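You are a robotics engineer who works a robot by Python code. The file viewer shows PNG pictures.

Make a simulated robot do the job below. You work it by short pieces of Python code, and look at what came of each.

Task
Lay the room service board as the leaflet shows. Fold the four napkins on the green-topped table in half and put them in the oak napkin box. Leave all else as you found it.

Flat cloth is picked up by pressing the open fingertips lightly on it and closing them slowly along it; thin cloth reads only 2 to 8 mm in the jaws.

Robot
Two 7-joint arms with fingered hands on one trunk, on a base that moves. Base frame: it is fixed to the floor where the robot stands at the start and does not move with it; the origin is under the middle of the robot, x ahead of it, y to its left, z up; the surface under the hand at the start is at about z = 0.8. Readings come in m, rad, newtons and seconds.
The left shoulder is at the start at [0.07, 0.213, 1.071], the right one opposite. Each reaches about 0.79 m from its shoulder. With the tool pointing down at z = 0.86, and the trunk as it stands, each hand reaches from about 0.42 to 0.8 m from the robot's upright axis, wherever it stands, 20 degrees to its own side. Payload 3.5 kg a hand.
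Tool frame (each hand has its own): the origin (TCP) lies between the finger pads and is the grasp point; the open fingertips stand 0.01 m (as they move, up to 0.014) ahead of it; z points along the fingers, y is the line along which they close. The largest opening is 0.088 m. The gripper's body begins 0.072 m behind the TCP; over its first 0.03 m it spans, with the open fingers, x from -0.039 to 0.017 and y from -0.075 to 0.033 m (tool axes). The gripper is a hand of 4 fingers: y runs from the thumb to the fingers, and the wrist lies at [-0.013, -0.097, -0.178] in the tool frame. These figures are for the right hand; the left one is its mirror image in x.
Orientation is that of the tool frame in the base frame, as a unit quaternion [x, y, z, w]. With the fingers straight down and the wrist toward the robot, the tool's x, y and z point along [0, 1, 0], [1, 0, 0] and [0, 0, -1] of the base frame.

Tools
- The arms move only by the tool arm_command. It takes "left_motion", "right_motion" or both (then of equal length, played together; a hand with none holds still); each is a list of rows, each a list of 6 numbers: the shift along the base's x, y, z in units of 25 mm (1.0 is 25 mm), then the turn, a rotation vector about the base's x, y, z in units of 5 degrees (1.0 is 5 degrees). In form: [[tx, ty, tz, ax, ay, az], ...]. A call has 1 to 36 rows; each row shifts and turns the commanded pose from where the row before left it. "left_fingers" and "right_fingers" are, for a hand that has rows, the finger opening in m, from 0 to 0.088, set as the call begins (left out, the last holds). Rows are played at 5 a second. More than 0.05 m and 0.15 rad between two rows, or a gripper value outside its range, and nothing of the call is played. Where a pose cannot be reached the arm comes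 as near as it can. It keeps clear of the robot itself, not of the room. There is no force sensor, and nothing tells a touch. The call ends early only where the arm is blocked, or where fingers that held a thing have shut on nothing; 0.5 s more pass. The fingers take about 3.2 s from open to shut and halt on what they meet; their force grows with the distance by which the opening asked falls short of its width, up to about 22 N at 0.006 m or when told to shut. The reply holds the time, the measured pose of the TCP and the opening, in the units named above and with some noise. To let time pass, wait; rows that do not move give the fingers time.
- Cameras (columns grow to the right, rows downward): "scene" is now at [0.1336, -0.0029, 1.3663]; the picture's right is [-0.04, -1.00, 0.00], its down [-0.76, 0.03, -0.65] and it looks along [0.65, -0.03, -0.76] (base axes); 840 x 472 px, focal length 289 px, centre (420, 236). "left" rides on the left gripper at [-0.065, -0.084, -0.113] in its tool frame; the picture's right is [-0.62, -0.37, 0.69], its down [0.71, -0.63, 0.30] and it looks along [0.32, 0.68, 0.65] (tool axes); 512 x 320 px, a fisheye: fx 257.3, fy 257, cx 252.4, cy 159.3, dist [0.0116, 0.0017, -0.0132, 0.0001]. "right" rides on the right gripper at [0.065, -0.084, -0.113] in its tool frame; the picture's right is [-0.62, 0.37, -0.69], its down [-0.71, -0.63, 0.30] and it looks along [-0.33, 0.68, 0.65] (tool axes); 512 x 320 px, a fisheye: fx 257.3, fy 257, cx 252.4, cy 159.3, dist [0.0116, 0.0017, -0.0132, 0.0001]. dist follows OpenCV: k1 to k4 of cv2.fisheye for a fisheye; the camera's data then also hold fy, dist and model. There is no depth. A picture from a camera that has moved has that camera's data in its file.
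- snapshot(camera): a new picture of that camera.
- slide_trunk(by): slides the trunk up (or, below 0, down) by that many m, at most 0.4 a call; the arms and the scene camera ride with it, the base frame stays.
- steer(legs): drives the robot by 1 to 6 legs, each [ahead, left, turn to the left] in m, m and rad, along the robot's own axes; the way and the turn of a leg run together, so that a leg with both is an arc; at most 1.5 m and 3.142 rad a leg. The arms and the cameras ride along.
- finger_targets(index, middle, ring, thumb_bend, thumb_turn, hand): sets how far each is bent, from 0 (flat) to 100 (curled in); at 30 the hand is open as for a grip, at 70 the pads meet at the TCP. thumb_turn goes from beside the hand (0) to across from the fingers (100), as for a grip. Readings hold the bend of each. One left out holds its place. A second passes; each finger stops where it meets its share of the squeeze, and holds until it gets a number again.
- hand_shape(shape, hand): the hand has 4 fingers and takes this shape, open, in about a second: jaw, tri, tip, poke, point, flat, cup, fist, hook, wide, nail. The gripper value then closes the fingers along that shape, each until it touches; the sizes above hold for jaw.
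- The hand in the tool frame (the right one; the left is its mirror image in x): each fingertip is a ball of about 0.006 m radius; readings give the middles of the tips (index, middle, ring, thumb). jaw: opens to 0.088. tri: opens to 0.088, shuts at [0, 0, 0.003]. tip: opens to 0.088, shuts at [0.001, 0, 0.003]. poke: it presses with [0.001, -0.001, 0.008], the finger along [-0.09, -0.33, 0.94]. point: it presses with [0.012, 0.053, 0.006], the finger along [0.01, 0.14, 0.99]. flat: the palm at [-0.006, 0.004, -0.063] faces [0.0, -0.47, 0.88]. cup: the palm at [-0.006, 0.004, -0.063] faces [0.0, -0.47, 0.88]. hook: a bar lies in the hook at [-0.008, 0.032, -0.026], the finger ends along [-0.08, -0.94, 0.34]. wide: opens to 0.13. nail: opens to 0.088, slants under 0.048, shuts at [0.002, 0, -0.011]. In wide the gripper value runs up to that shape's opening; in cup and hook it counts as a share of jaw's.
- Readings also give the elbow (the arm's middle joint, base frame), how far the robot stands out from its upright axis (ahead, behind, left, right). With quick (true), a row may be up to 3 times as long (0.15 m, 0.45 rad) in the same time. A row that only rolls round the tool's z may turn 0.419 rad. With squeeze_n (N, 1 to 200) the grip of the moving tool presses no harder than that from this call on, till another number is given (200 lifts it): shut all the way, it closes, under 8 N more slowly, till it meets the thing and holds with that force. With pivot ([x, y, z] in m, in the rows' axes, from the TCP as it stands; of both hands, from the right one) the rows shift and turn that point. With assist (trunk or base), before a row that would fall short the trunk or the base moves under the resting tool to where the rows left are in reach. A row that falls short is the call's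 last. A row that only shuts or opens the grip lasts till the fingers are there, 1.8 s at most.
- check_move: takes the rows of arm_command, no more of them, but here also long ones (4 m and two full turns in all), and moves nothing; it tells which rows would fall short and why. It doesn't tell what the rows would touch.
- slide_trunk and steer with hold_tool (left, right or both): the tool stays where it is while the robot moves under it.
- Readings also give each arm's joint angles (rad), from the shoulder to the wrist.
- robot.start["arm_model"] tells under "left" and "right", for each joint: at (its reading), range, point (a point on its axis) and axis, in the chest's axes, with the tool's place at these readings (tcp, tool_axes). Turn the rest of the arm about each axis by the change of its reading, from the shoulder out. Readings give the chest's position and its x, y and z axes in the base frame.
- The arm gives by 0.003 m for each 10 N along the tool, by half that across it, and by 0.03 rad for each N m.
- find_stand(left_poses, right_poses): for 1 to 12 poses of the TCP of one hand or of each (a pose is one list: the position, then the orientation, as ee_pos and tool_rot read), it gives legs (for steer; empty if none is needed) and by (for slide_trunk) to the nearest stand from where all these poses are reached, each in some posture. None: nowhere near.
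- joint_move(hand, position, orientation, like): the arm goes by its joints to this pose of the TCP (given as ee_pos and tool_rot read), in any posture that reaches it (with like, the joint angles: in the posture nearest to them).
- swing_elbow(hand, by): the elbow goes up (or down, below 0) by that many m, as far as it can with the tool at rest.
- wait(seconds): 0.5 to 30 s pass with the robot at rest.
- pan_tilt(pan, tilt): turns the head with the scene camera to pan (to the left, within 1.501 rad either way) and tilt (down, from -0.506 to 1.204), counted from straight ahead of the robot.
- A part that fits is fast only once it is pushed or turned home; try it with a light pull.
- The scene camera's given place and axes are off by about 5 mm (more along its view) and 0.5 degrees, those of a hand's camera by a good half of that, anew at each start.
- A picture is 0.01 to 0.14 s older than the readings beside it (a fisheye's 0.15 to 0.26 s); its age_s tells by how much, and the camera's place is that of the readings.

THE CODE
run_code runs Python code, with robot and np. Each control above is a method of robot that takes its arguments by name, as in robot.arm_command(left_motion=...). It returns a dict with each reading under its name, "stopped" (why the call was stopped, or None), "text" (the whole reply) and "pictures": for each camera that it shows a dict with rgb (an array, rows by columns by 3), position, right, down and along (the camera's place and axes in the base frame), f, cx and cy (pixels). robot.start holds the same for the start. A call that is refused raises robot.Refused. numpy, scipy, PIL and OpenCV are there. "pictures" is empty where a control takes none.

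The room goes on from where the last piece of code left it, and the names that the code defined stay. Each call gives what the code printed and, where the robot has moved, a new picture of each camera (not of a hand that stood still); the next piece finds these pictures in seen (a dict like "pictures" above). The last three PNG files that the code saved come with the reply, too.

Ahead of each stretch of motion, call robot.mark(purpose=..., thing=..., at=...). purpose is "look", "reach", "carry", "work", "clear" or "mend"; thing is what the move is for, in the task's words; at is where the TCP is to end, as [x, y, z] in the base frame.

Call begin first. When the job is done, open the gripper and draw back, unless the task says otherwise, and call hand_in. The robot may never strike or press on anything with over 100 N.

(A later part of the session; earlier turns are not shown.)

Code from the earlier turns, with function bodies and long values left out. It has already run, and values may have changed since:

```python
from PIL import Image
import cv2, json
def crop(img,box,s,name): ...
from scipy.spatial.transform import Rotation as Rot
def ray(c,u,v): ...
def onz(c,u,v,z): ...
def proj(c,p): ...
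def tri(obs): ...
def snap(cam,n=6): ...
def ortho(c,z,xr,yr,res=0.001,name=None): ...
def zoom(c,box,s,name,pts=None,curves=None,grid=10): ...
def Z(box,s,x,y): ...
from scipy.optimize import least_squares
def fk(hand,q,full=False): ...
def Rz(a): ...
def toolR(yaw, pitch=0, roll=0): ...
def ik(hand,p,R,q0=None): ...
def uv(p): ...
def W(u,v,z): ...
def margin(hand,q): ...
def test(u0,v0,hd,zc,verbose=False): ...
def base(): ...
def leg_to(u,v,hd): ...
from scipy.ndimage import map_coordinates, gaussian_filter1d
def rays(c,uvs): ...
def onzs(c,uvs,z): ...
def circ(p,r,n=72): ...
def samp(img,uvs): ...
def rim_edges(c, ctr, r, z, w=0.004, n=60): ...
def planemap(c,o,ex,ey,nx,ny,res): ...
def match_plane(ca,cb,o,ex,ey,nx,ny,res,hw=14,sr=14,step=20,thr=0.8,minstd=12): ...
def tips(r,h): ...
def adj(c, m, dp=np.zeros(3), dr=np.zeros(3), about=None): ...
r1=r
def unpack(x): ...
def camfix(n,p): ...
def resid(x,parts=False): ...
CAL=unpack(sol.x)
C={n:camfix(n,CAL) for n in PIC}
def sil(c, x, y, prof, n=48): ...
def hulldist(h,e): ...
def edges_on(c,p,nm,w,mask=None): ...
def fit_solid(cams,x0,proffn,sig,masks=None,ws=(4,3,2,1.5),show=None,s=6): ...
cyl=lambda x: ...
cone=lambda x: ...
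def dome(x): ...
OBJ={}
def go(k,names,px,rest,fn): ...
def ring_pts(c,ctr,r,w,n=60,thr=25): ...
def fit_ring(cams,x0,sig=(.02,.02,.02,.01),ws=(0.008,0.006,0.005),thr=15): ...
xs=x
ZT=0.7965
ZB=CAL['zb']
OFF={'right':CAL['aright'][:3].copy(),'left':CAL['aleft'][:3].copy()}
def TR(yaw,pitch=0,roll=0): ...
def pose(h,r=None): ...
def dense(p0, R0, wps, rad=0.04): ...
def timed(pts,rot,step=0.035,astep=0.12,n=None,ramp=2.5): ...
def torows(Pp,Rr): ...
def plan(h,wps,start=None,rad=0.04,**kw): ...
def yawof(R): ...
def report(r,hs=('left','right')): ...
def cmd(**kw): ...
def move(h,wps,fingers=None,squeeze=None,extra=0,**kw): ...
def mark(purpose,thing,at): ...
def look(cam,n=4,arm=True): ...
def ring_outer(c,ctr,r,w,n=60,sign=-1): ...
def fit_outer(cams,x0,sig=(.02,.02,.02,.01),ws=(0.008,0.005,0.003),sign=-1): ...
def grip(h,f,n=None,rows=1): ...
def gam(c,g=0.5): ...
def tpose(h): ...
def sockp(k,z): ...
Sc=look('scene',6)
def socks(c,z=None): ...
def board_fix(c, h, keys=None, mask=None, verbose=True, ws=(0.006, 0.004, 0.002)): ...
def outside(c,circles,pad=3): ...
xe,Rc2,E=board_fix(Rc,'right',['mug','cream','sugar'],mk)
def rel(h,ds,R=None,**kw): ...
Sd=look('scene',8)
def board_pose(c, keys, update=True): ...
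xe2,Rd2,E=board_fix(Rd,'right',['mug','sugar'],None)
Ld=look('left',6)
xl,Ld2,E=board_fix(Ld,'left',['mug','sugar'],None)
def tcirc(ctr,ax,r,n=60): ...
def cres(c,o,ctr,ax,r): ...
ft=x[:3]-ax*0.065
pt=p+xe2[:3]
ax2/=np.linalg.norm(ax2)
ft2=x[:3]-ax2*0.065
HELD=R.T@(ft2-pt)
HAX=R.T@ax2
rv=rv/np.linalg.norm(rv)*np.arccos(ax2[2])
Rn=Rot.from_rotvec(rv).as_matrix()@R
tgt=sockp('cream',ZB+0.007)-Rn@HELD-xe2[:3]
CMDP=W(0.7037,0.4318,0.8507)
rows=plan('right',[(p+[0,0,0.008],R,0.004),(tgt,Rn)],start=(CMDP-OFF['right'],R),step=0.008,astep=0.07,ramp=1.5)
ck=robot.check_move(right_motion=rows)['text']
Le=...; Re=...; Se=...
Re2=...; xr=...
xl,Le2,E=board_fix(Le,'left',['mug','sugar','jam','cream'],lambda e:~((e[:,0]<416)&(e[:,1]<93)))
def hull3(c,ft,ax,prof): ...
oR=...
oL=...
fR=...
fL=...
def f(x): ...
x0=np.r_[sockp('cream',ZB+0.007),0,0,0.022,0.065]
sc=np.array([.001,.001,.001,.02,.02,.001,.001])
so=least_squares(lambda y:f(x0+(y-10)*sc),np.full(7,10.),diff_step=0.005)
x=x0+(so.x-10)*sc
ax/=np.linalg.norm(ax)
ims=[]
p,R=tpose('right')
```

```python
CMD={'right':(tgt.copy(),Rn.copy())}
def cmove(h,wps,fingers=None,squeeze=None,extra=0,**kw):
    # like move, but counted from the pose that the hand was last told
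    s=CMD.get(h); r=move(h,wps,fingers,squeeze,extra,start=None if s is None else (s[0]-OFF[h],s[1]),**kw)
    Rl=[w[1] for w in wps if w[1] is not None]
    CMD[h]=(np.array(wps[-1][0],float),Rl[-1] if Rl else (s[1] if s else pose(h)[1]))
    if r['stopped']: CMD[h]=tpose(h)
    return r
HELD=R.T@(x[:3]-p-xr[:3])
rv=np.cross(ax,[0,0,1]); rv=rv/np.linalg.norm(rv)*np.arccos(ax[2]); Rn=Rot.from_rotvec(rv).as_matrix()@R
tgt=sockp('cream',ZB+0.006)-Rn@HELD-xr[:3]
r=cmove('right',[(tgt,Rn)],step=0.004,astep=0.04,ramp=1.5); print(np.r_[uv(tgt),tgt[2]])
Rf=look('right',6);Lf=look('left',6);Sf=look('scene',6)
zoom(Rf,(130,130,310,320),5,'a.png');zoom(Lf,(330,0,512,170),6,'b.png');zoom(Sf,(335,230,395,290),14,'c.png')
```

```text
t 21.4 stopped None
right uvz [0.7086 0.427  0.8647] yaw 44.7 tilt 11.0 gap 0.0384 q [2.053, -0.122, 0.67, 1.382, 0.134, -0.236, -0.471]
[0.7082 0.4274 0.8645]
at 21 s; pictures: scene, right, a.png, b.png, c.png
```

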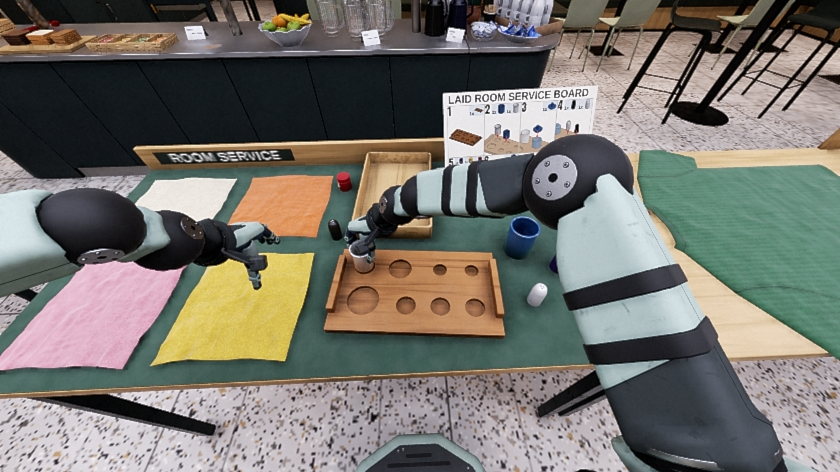

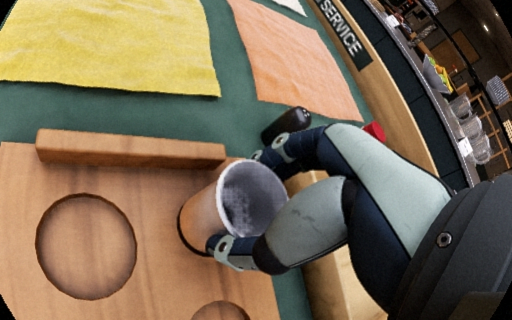

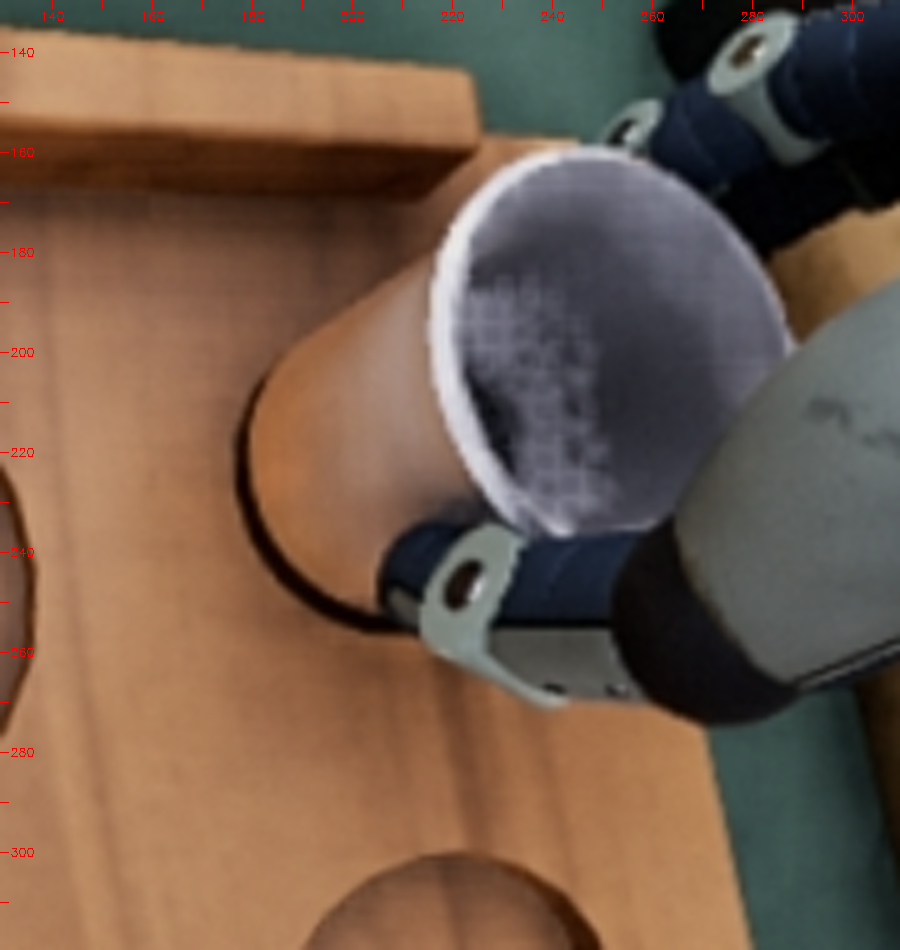

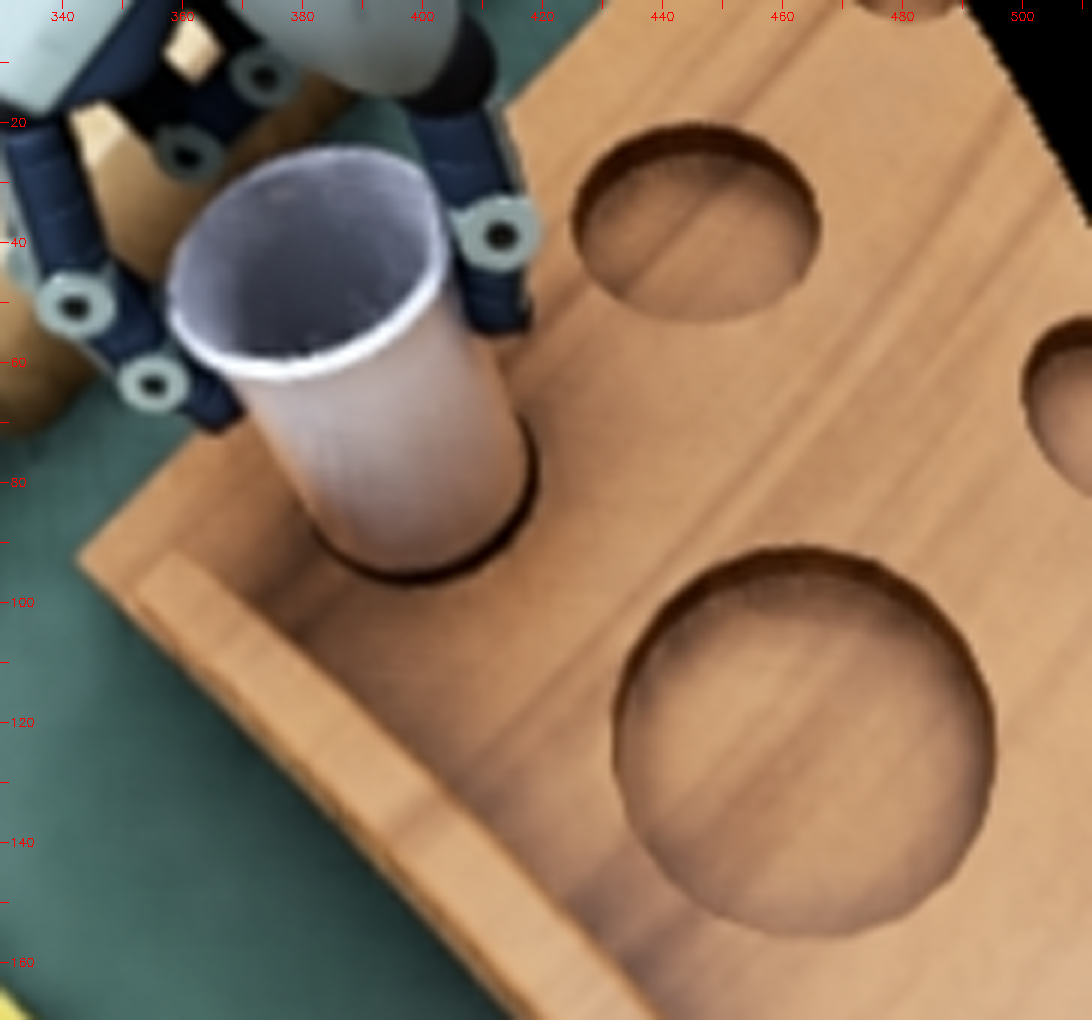

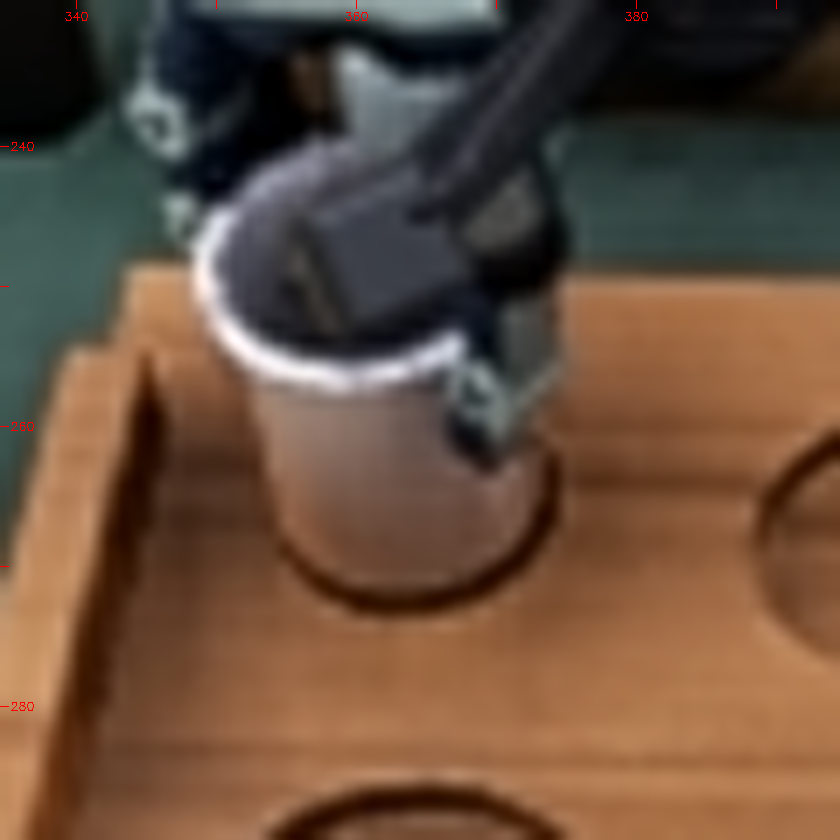

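```python
board_pose(Sf,['sugar','salt','pep','mug','jam','honey','plum'])
xr2,Rf2,E=board_fix(Rf,'right',['mug','sugar','cream'],lambda e:~((e[:,0]>176)&(e[:,1]<208)&(e[:,0]<300))&~((e[:,0]>206)&(e[:,1]<275)))
xl2,Lf2,E=board_fix(Lf,'left',['mug','sugar','jam','cream'],lambda e:~((e[:,0]<416)&(e[:,1]<90)))
oL2=[Z((330,0),6,*q) for q in [(168,300),(190,235),(255,172),(335,146),(405,165),(447,245),(420,305),(350,362),(280,381),(205,355)]]
fL2=[Z((330,0),6,*q) for q in [(260,430),(305,520),(340,556),(385,572),(435,568),(485,540),(518,497),(529,450),(518,400),(497,350)]]
oS=[Z((335,230),14,*q) for q in [(194,265),(215,215),(205,320),(260,370),(345,388),(420,375)]]
fS=[Z((335,230),14,*q) for q in [(258,430),(275,510),(305,560),(350,588),(400,597),(460,583),(515,545),(540,490)]]
def f(x):
    a=np.r_[x[3:5],1];a/=np.linalg.norm(a); top=x[:3]+a*x[6]; prof=[(0,x[5]),(0.045,x[5])]
    return np.r_[cres(Rf2,oR,top,a,x[7]),cres(Lf2,oL2,top,a,x[7]),hulldist(hull3(Rf2,x[:3],a,prof),fR),hulldist(hull3(Lf2,x[:3],a,prof),fL2),hulldist(hull3(Sf,x[:3],a,prof),fS),(x[6]-0.064)/0.004]
x0=np.r_[sockp('cream',ZB+0.006),0,0,0.022,0.065,0.0247]; sc=np.array([.001,.001,.001,.02,.02,.001,.001,.001])
so=least_squares(lambda y:f(x0+(y-10)*sc),np.full(8,10.),diff_step=0.005); x=x0+(so.x-10)*sc
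ax=np.r_[x[3:5],1];ax/=np.linalg.norm(ax); print('foot-socket',uv(x[:3]-sockp('cream',0))*1000,(x[2]-ZB)*1000,'lean',np.degrees(uv(ax)),x[5:],np.abs(so.fun).max(),np.sqrt(np.diag(np.linalg.inv(so.jac.T@so.jac)))*0.5)
ims=[]
for c,bx,s in [(Rf2,(165,145,305,275),5),(Lf2,(345,20,435,105),8.7),(Sf,(340,235,385,277),15.5)]:
    ims.append(cv2.resize(zoom(c,bx,s,None,curves=[proj(c,tcirc(x[:3]+ax*x[6],ax,x[7])),proj(c,tcirc(x[:3],ax,x[5])),socks(c)[0]]),(600,560)))
Image.fromarray(np.hstack(ims)).save('a.png')
p,R=tpose('right'); print('foot in tool',R.T@(x[:3]-p-xr2[:3]),R.T@ax)
```

```text
board turn deg -2.04 res mm 0.29443449627741813
{'cream': [7.3, -3.4], 'plum': [-1.6, 0.7]}
hand error uvz mm [-0.5921 -3.4779  3.1948] rot deg [ 0.0108  0.0074 -0.2106] sd [0.3865 0.3506 0.5358] {'mug': 72, 'sugar': 23, 'cream': 23} med res 0.14551933573530015
hand error uvz mm [-1.7763  0.4785  0.7543] rot deg [-0.1415  0.0191  0.0244] sd [0.9924 0.6239 1.6476] {'mug': 72, 'sugar': 72, 'cream': 36} med res 0.14373172722976163
foot-socket [-0.7974  0.5334] 6.193013200374908 lean [0.188  0.0885] [0.0229 0.0622 0.0246] 1.298324672985621 [0.3181 0.2111 0.5815 0.3615 0.2498 0.1922 0.6513 0.1986]
foot in tool [-0.009   0.0049  0.0467] [ 0.1841 -0.0445 -0.9819]
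at 21 s; pictures: a.png
```

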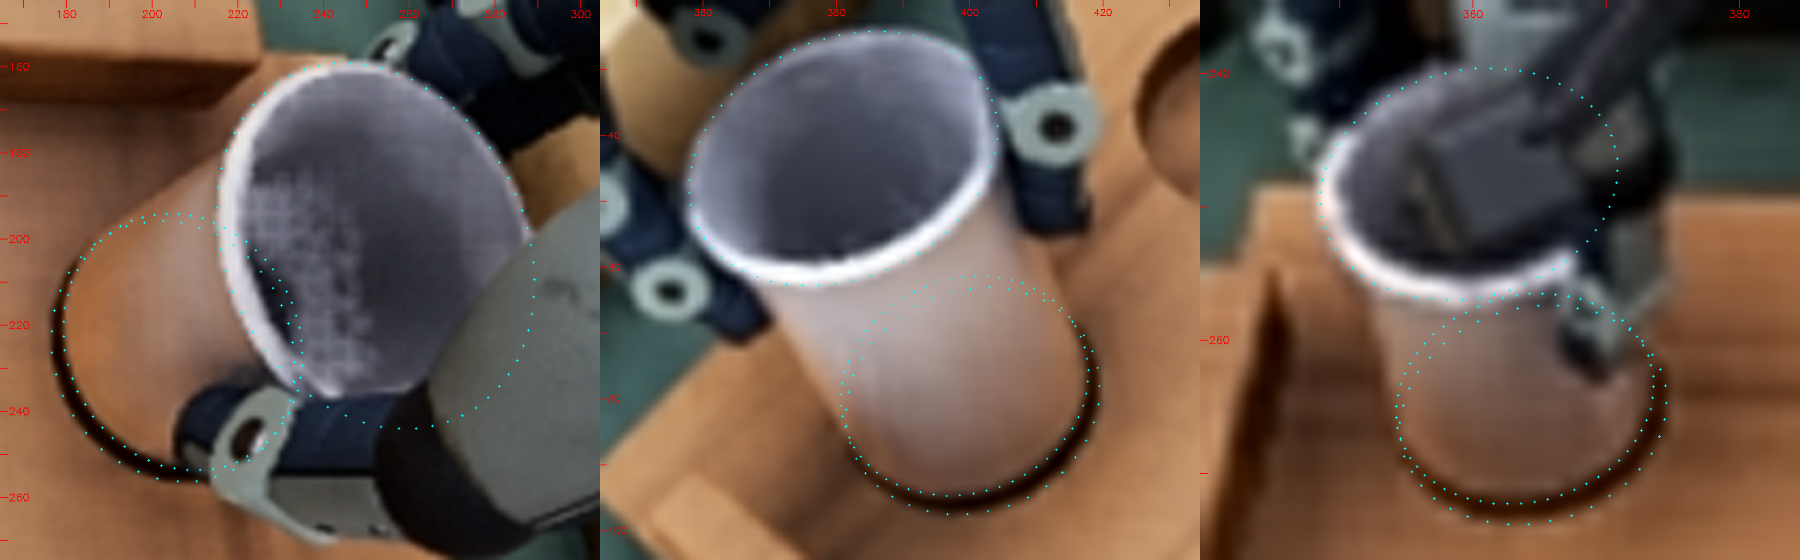

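```python
p0,R0_=CMD['right']; d=W(0.0007,-0.0005,0)
mark('carry','white creamer',p0+d+[0,0,-0.013])
r=cmove('right',[(p0+d+[0,0,-0.002],None,0.001),(p0+d+[0,0,-0.013],R0_)],step=0.0035,ramp=1.5); q=CMD['right'][0];print(np.r_[uv(q),q[2]])
Rg=look('right',6);Lg=look('left',6);Sg=look('scene',6)
board_pose(Sg,['sugar','salt','pep','mug','jam','honey','plum'])
Image.fromarray(np.hstack([zoom(Rg,(150,140,310,280),5,None),zoom(Lg,(340,10,440,110),7,None)])).save('a.png')
```

```text
t 22.6 stopped None
right uvz [0.7089 0.4265 0.8509] yaw 44.8 tilt 11.0 gap 0.0384 q [2.021, -0.129, 0.656, 1.372, 0.124, -0.216, -0.483]
[0.7089 0.4269 0.8515]
board turn deg -2.05 res mm 0.2346363481907643
{'cream': [7.4, -3.3], 'plum': [-1.5, 0.8]}
at 23 s; pictures: scene, right, a.png
```

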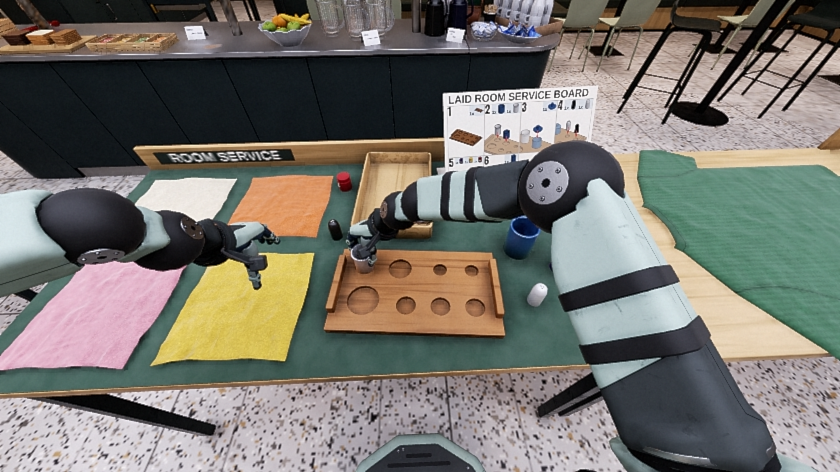

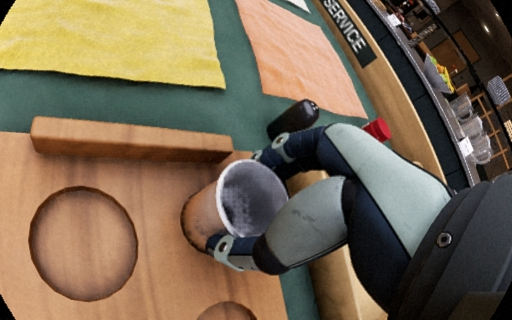

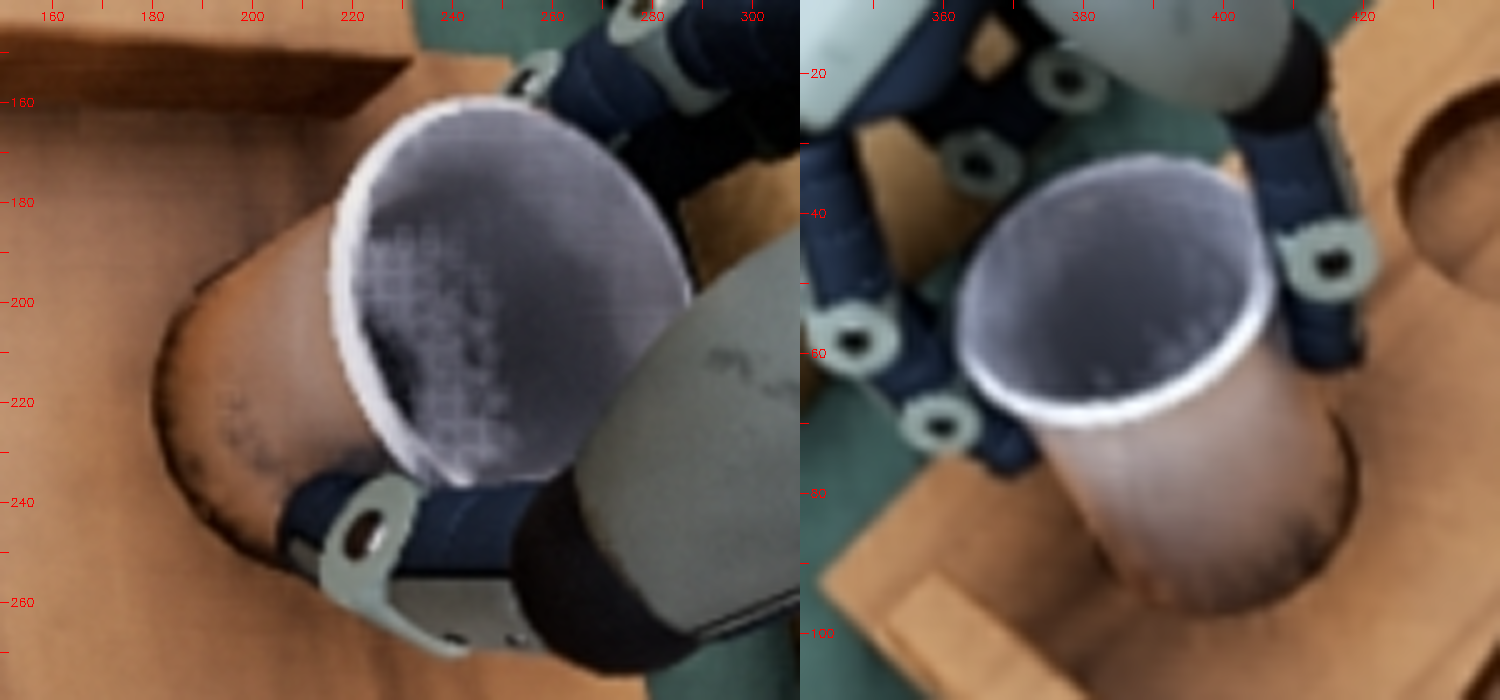

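```python
DATA={'right':[(r1['right_joint angles'],np.zeros(3),base()[2])],'left':[(r1['left_joint angles'],np.zeros(3),base()[2])]}
DATA['right']+=[([2.157,-0.197,0.674,1.501,0.23,-0.065,-0.468],xe[:3],base()[2]),([2.009,-0.07,0.688,1.358,0.084,-0.281,-0.473],xr[:3],base()[2]),([2.053,-0.122,0.67,1.382,0.134,-0.236,-0.471],xr2[:3],base()[2])]
p0,R0_=CMD['right']
mark('clear','white creamer',p0+[0,0,0.06])
r=grip('right',0.066)
g=np.r_[xs[:2],0.829]
mark('reach','blue sugar bowl',g)
wps=[(p0+[0,0,0.085],R0_,0.04),(W(0.73,0.05,0.95),None,0.1),(g+[0,0,0.09],TR(10),0.05),(g,TR(10))]
print(robot.check_move(right_motion=plan('right',wps))['text'])
r=cmove('right',wps,fingers=0.074)
Ra=look('right',6);Sa=look('scene',6);La=look('left',6)
zoom(Ra,(130,130,330,320),5,'a.png',curves=[proj(Ra,circ(xs[:3],xs[3])),proj(Ra,circ(np.r_[xs[:2],ZT],0.0258))])
zoom(La,(340,10,440,110),7,'b.png')
```

```text
t 24.3 stopped None
right uvz [0.7089 0.4263 0.8513] yaw 44.8 tilt 11.0 gap 0.0655 q [2.021, -0.129, 0.656, 1.372, 0.124, -0.216, -0.483]
[[0.0072, 0.0369, 0.0034], [-0.0079, 0.0401, 0.0039], [-0.021, -0.0061, -0.0467], [-0.0001, -0.0396, 0.0016]] [40.0, 40.0, 95.0, 40.0, 99.0]
every row is in reach
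right fingertips at the last pose, as now bent (base frame): [[0.696, -0.436, 0.824], [0.694, -0.451, 0.823], [0.647, -0.455, 0.874], [0.618, -0.428, 0.825]]
t 30.0 stopped None
right uvz [ 0.7699 -0.1679  0.8289] yaw 10.3 tilt 0.5 gap 0.0735 q [2.037, 0.806, 0.122, 1.112, -0.082, -0.421, -0.927]
at 30 s; pictures: scene, right, a.png, b.png
```

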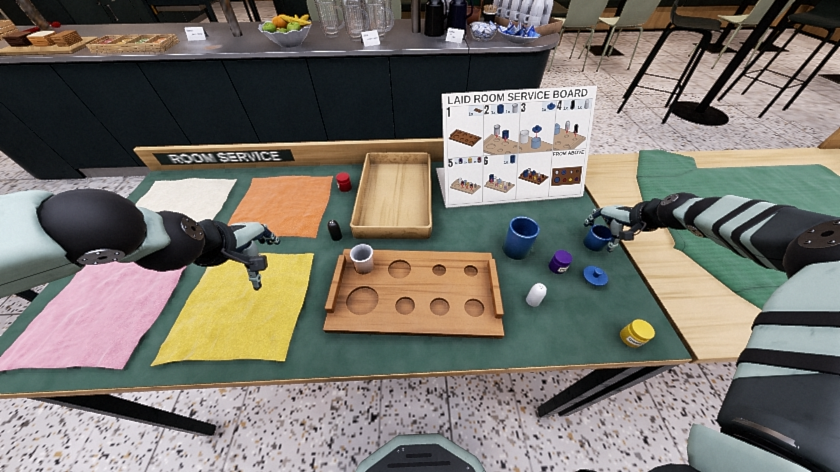

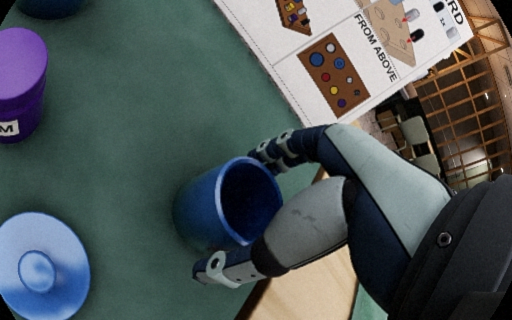

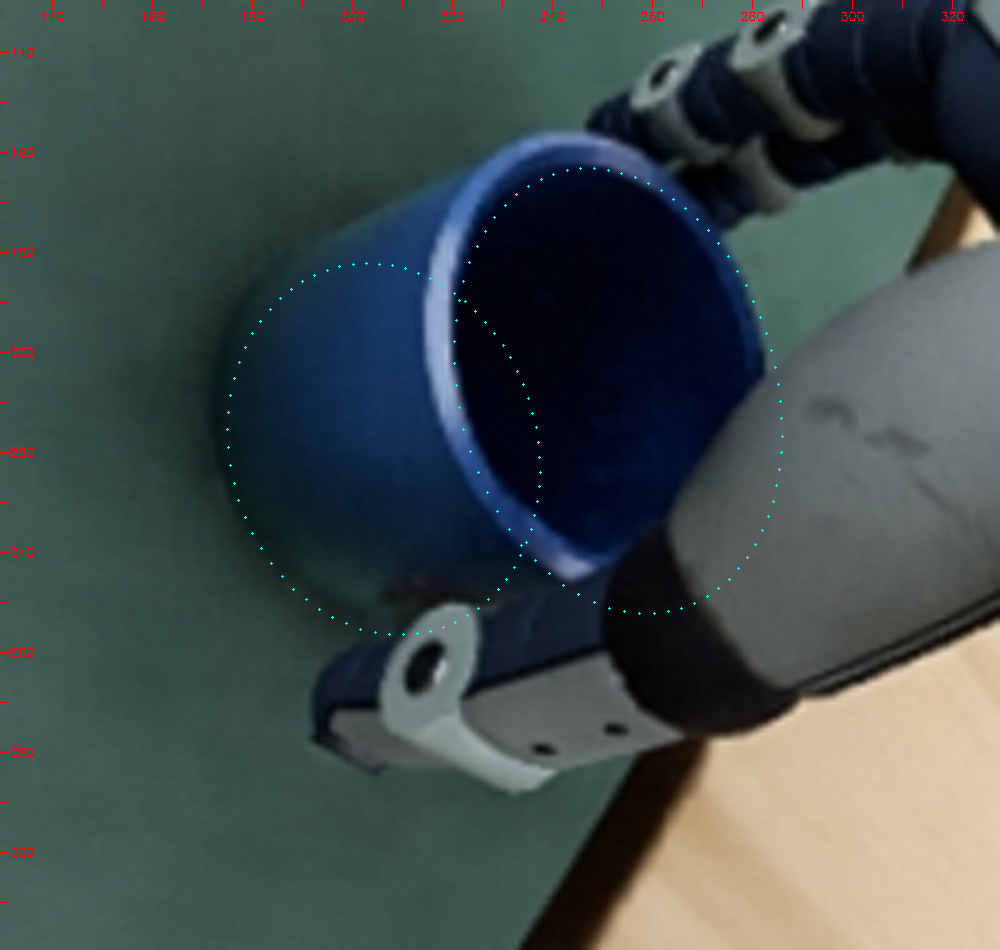

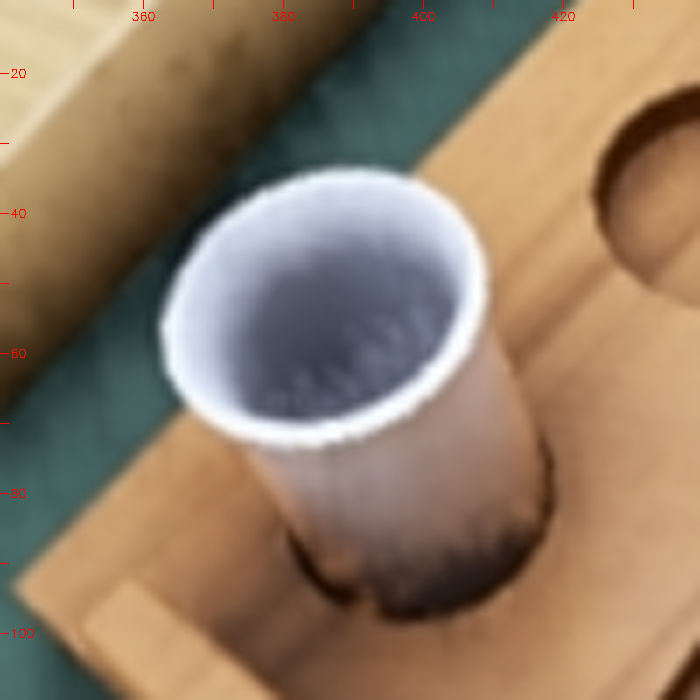

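```python
p,R=tpose('right')
oR=[Z((130,130),5,*q) for q in [(424,330),(432,250),(460,185),(510,143),(570,130),(630,148),(690,200),(740,280),(765,365),(432,410),(465,490),(510,550),(560,578)]]
iR=[Z((130,130),5,*q) for q in [(452,330),(462,260),(490,200),(530,172),(580,165),(640,190),(700,255),(740,340),(465,420),(500,490),(540,535),(585,555)]]
for dz in [-0.002,0,0.002]:
    z=xs[2]+0.001+dz; Q=onzs(Ra,oR,z); so=least_squares(lambda y:(np.hypot(Q[:,0]-y[0],Q[:,1]-y[1])-y[2])*1000,[xs[0],xs[1],0.026]); 
    print(z,uv(so.x),so.x[2],'tool',R.T@(np.r_[so.x[:2],z]-p),np.abs(so.fun).max())
x,E=fit_ring([C['S1'],Sc if False else Sa],xs); print(uv(x),x[2:],[len(e) for e in E])
zoom(Ra,(0,0,130,320),4,'a.png',curves=[proj(Ra,circ(np.r_[OBJ['plum'][:2],ZT+0.046],0.0186)),proj(Ra,circ([0.5775,-0.3577,0.8044],0.027)),proj(Ra,circ([0.5775,-0.3577,0.8198],0.008))])
zoom(Sa,(570,195,640,295),9,'b.png',pts=proj(Sa,tips(r,'right')+OFF['right']),curves=[proj(Sa,circ(xs[:3],xs[3],30))])
```

```text
0.8421613835688049 [ 0.7701 -0.1644] 0.026249438541171358 tool [ 0.0034  0.0008 -0.0132] 0.48979599037047783
0.8441613835688049 [ 0.7683 -0.1635] 0.02571853452710378 tool [ 0.0046 -0.0009 -0.0152] 0.47988969337069487
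0.8461613835688049 [ 0.7665 -0.1626] 0.02518763051735876 tool [ 0.0059 -0.0025 -0.0172] 0.46998339671489375
[ 0.7702 -0.1683] [0.8442 0.0245] [58, 31]
at 30 s; pictures: a.png, b.png
```

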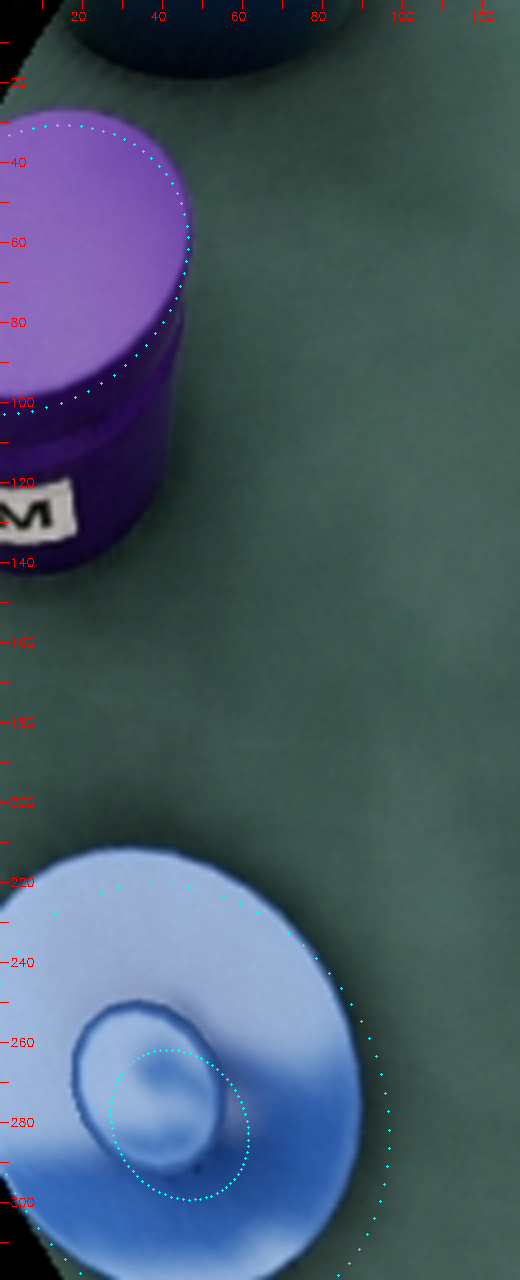

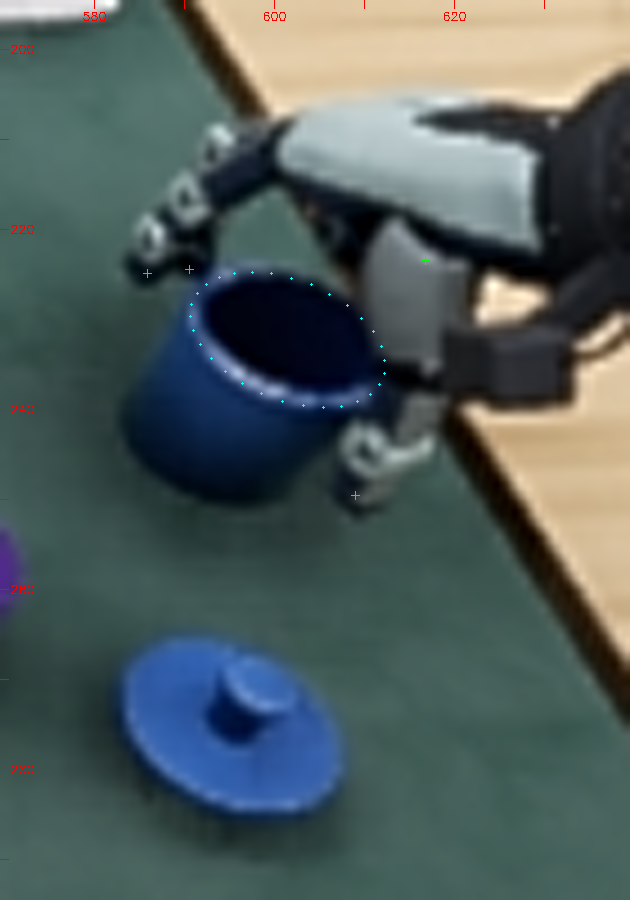

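```python
p0,R0_=CMD['right']; g=p0+R0_@[0.0035,0.0,0]
r=cmove('right',[(g,R0_)],fingers=0.0,squeeze=12,n=2,extra=5); print(r['right_fingertips'])
Rb=look('right',8)
zoom(gam(Rb,0.6),(160,140,310,280),7,'a.png')
```

```text
t 31.9 stopped None
right uvz [ 0.7687 -0.1647  0.829 ] yaw 10.2 tilt 0.5 gap 0.0445 q [2.047, 0.805, 0.119, 1.131, -0.077, -0.407, -0.927]
[[0.0067, 0.0263, 0.003], [-0.0082, 0.0246, 0.0028], [-0.021, -0.0063, -0.0482], [0.0, -0.0334, 0.0013]]
at 32 s; pictures: scene, right, a.png
```

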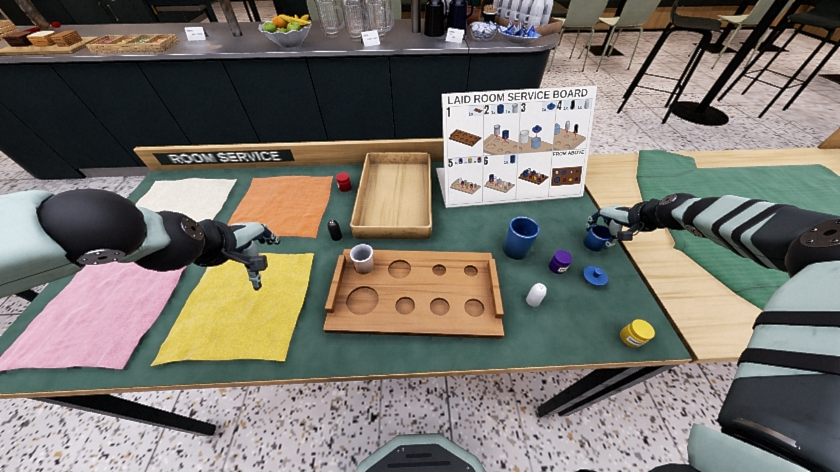

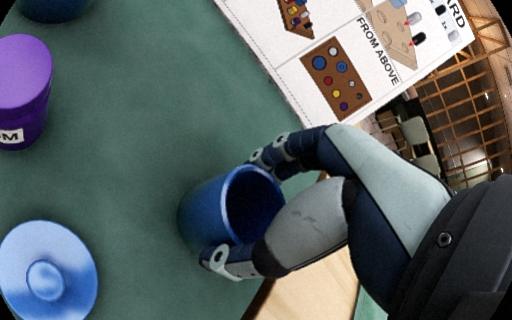

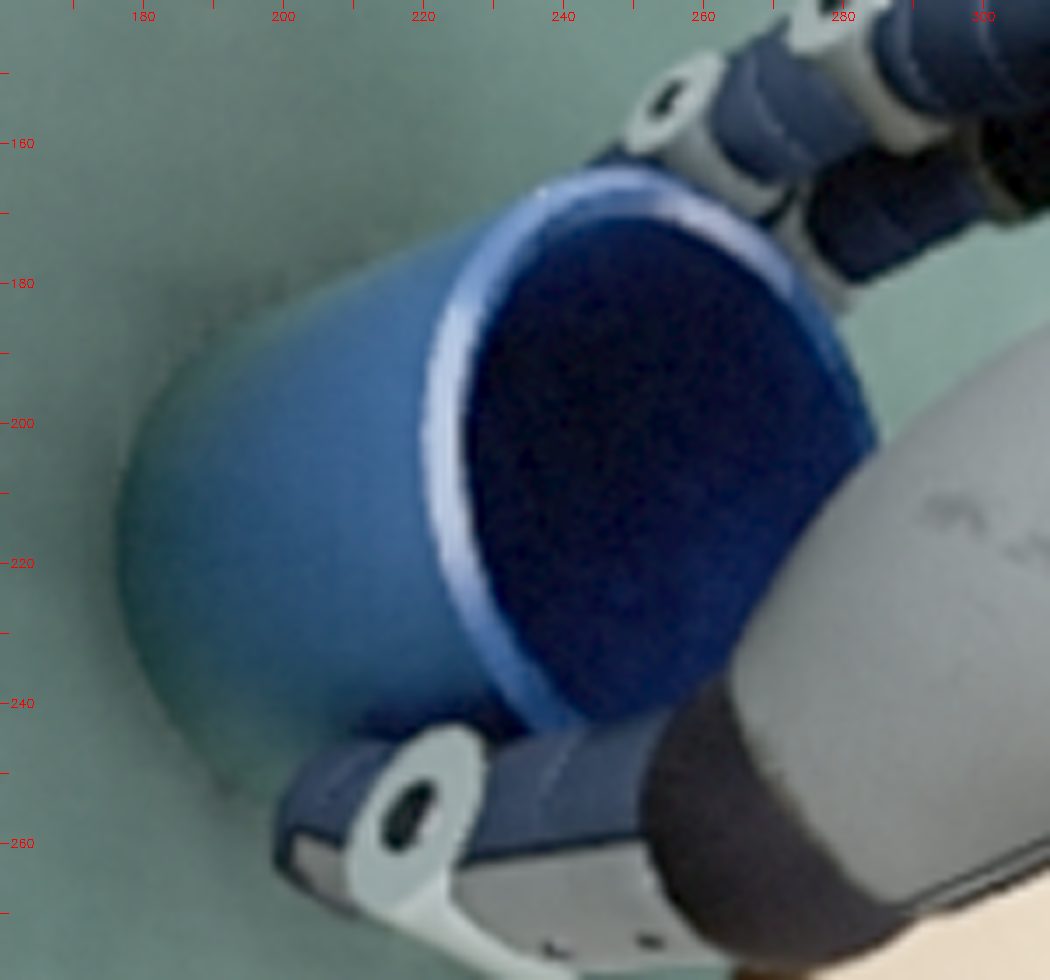

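```python
p,R=tpose('right')
oR=[Z((160,140),7,*q) for q in [(420,440),(430,340),(455,270),(510,205),(570,175),(630,165),(700,190),(770,245),(830,325),(877,430),(430,550),(465,650),(525,730)]]
z=0.8425; Q=onzs(Rb,oR,z); so=least_squares(lambda y:(np.hypot(Q[:,0]-y[0],Q[:,1]-y[1])-y[2])*1000,[xs[0],xs[1],0.026]); print(so.x[2],np.abs(so.fun).max())
HELD=R.T@(np.r_[so.x[:2],ZT+0.001]-p); print(HELD)
Rp=TR(35); err=W(-0.0005,-0.003,0.0024); tp=sockp('sugar',ZB+0.007)-Rp@HELD-err
p0,_=CMD['right']
wps=[(p0+[0,0,0.115],None,0.05),(W(0.72,0.08,0.95),None,0.08),(tp+[0,0,0.07],Rp,0.045),(tp,Rp)]
ck=robot.check_move(right_motion=plan('right',wps))['text']; print(ck)
mark('carry','blue sugar bowl',tp+[0,0,-0.015])
r=cmove('right',wps)
Rc=look('right',8);Lc=look('left',8);Sc=look('scene',8)
Image.fromarray(np.hstack([zoom(gam(Rc,0.7),(150,140,310,280),6,None),zoom(gam(Lc,0.7),(395,0,485,84),10,None)])).save('a.png');zoom(Sc,(370,230,430,290),14,'b.png')
```

```text
0.026128419807602447 0.4249059953722635
[-0.0012 -0.0002  0.0315]
every row is in reach
right fingertips at the last pose, as now bent (base frame): [[0.8, 0.08, 0.845], [0.802, 0.065, 0.845], [0.775, 0.046, 0.896], [0.744, 0.059, 0.846]]
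t 37.1 stopped None
right uvz [0.6995 0.3441 0.8502] yaw 35.0 tilt 0.4 gap 0.0429 q [2.183, -0.052, 0.585, 1.73, 0.234, 0.115, -0.405]
at 37 s; pictures: scene, right, a.png, b.png
```

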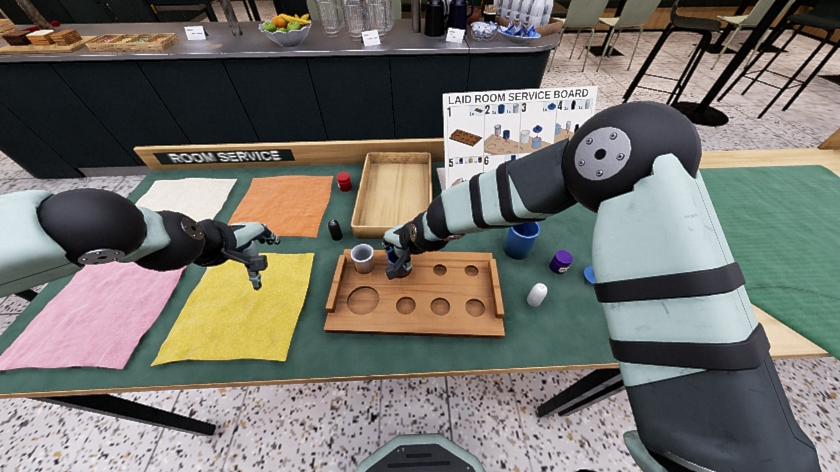

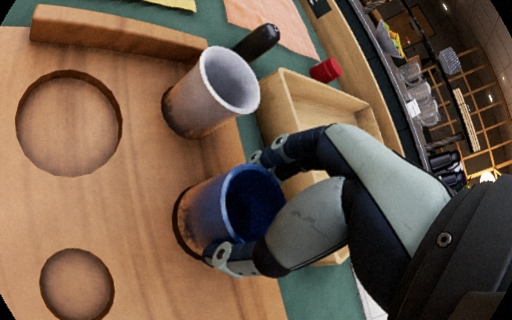

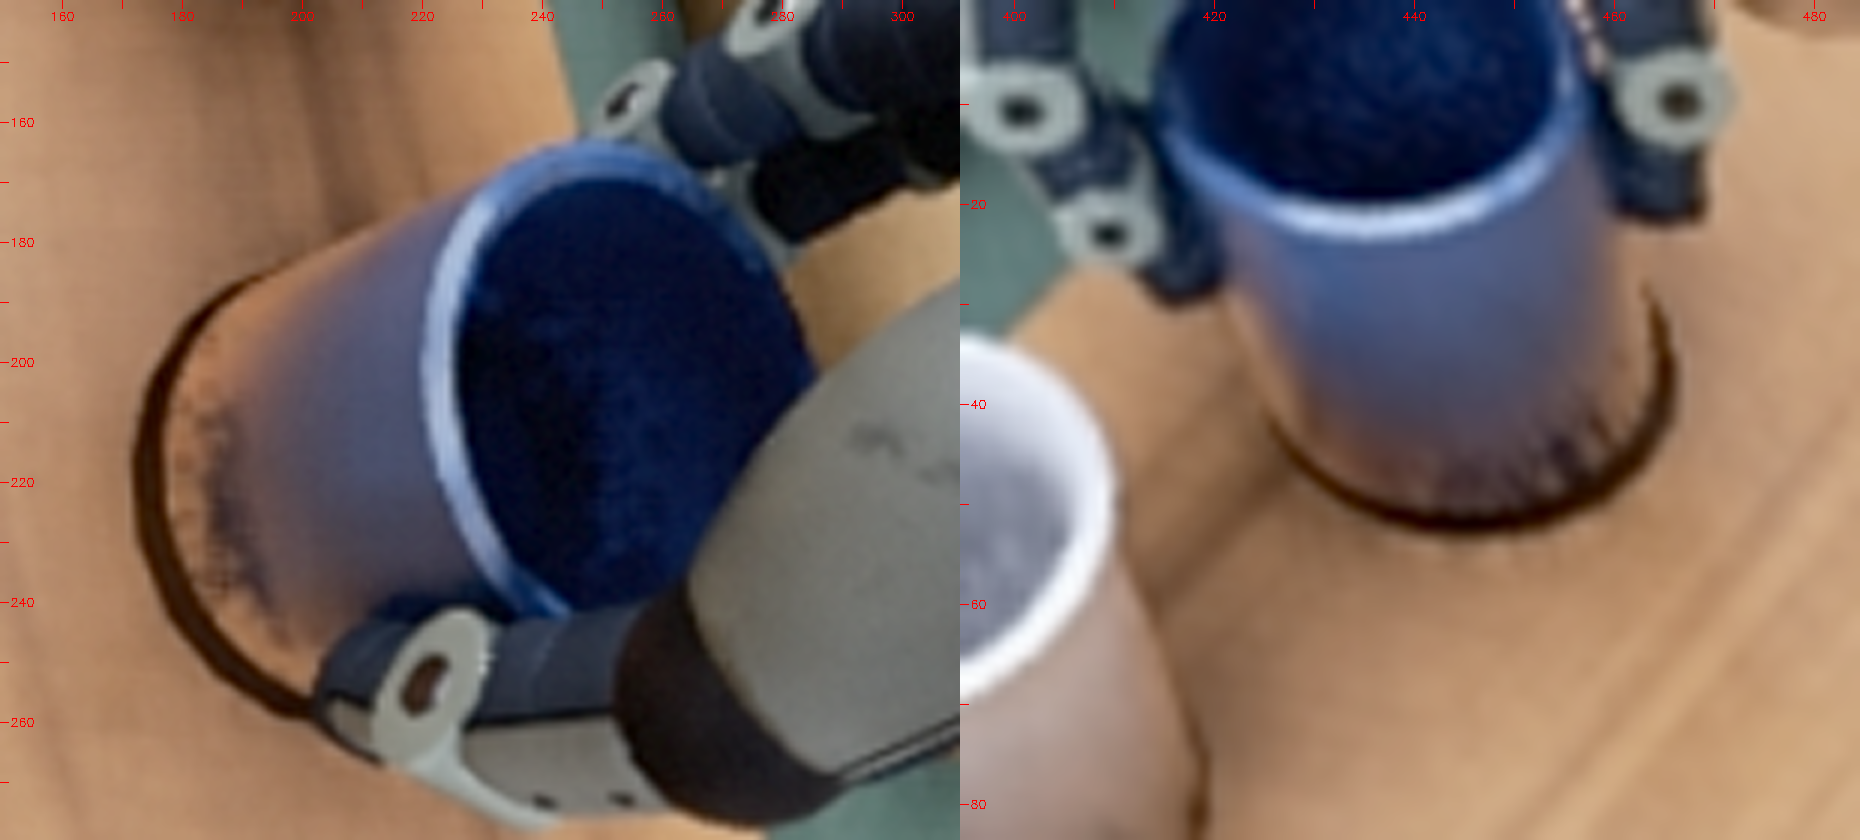

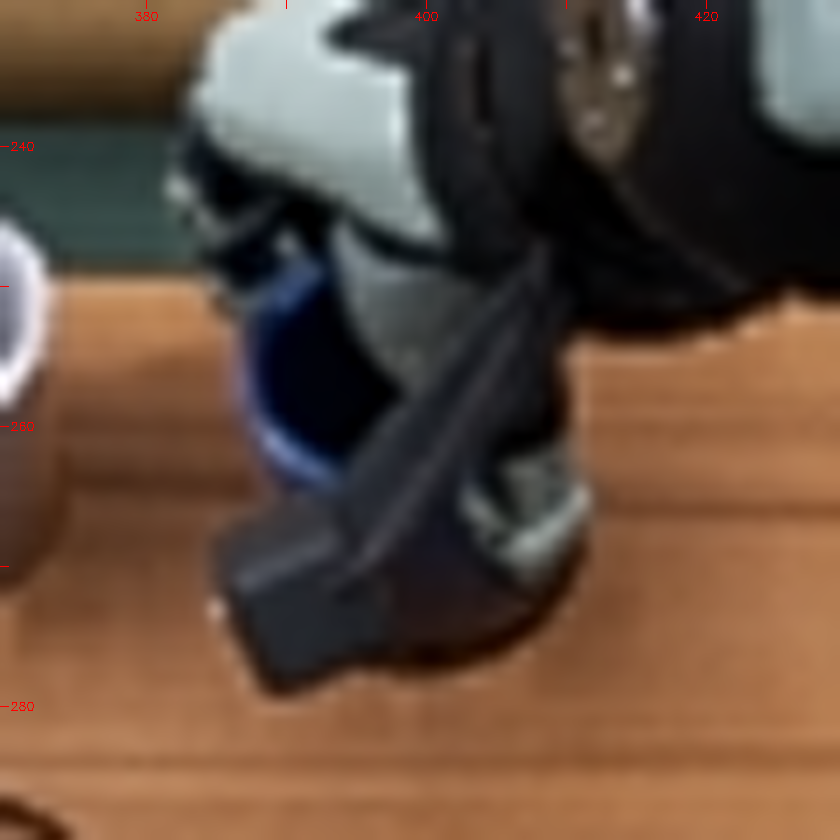

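```python
def crescent(c,k,dark=0.55,n=120,win=0.012):
    # inner and outer edge of the dark gap between a held foot and its socket
    s=CAL['sock'][k]; g=c['rgb'][...,0].astype(float); a=np.linspace(0,2*np.pi,n,endpoint=False); rs=np.linspace(s[2]-win,s[2]+0.005,121)
    Pw=np.stack([s[0]+np.outer(np.cos(a),rs),s[1]+np.outer(np.sin(a),rs),np.full((n,121),ZB)],-1)
    q=proj(c,Pw.reshape(-1,3)).reshape(n,121,2); v=samp(g,q); col=samp(c['rgb'],q[:,-1]); I=[];O=[]
    toward=c['position'][:2]-s[:2]; toward/=np.linalg.norm(toward)
    for i in range(n):
        if np.cos(a[i])*toward[0]+np.sin(a[i])*toward[1]<-0.1: continue
        if not(col[i,0]>col[i,2]*1.25 and col[i,0]>70): continue
        d=gaussian_filter1d(v[i],2,order=1); m=rs>s[2]-0.003; jo=np.argmax(np.where(m,d,-9))
        if jo<12 or jo>115: continue
        w=int(np.argmin(v[i,max(jo-25,0):jo]))+max(jo-25,0)
        if v[i,w]>dark*v[i,-1]: continue
        O.append(q[i,jo])
        ji=int(np.argmin(d[:w+1]))
        if ji>2 and v[i,max(ji-10,0)]>v[i,w]+18 and np.linalg.norm(q[i,ji]-q[i,jo])>1.3: I.append(q[i,ji])
    return np.array(I),np.array(O)
def foot_fit(cams,k,z0,r0,sz=0.003,sr=0.001,lin=None,name='a.png',extra=None):
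    D=[(c,)+crescent(c,k) for c in cams]
    def f(x):
        o=[]
        for c,I,O in D:
            if len(I): Q=onzs(c,I,x[2]); o.append((np.hypot(Q[:,0]-x[0],Q[:,1]-x[1])-x[3])/np.linalg.norm(Q-c['position'],axis=1)*260/0.6)
        return np.concatenate(o+[[(x[2]-z0)/sz,(x[3]-r0)/sr]])
    s=CAL['sock'][k]; so=least_squares(f,[s[0],s[1],z0,r0],x_scale=0.001,loss='cauchy'); x=so.x
    print('foot-socket uv mm',uv(x[:2]-s[:2])*1000,'h',round((x[2]-ZB)*1000,1),'r',round(x[3]*1000,2),'sd',np.sqrt(np.diag(np.linalg.inv(so.jac.T@so.jac)))*1000,[len(d[1]) for d in D])
    ims=[]
    for c,I,O in D:
        q=proj(c,circ(sockp(k,ZB),s[2])); m=q.mean(0); hw=np.ptp(q,axis=0).max()*0.75
        ims.append(cv2.resize(zoom(gam(c,0.7),(m[0]-hw,m[1]-hw,m[0]+hw,m[1]+hw),int(300/hw)+1,None,pts=I[::2] if len(I) else None,curves=[q,proj(c,circ(x[:3],x[3]))],grid=0),(600,600)))
    Image.fromarray(np.hstack(ims)).save(name)
    return x
def fixcam(c,h,k,others):
    s=CAL['sock'][k]; O=crescent(c,k)[1]
    near=lambda e:np.array([len(O)>0 and np.linalg.norm(O-q,axis=1).min()<2.5 for q in e]); away=outside(c,[(sockp(k,ZB),s[2]+0.004),(sockp(k,ZB+0.06),s[2]+0.004)])
    return board_fix(c,h,others+[k],lambda e:near(e)|away(e))[:2]
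xr,Rc2=fixcam(Rc,'right','sugar',['mug','jam']); xl,Lc2=fixcam(Lc,'left','sugar',['mug','jam'])
p,R=tpose('right'); b=p+xr[:3]+R@HELD; print('predicted',uv(b-sockp('sugar',0))*1000,(b[2]-ZB)*1000)
x=foot_fit([Rc2],'sugar',b[2],0.026,sz=0.0001)
x=foot_fit([Rc2,Lc2],'sugar',b[2],0.026)
print('in tool',R.T@(x[:3]-p-xr[:3]))
```

```text
hand error uvz mm [-0.7293 -1.3331  1.4472] rot deg [ 0.0846 -0.119   0.0693] sd [0.2885 0.2412 0.5384] {'mug': 72, 'jam': 56, 'sugar': 30} med res 0.23687273086215815
hand error uvz mm [-1.1045 -0.7142  0.5239] rot deg [ 0.0157 -0.0102  0.0275] sd [1.0707 0.7674 1.5438] {'mug': 72, 'sugar': 34} med res 0.125715071265629
predicted [-0.5418  1.2561] 6.122996466137676
foot-socket uv mm [-0.8048  1.3097] h 6.1 r 25.58 sd [0.3665 0.224  0.1    0.3368] [52]
foot-socket uv mm [0.5775 1.2004] h 4.2 r 25.86 sd [0.2579 0.2094 0.401  0.2552] [52, 47]
in tool [-0.0018  0.0007  0.0335]
at 37 s; pictures: a.png
```

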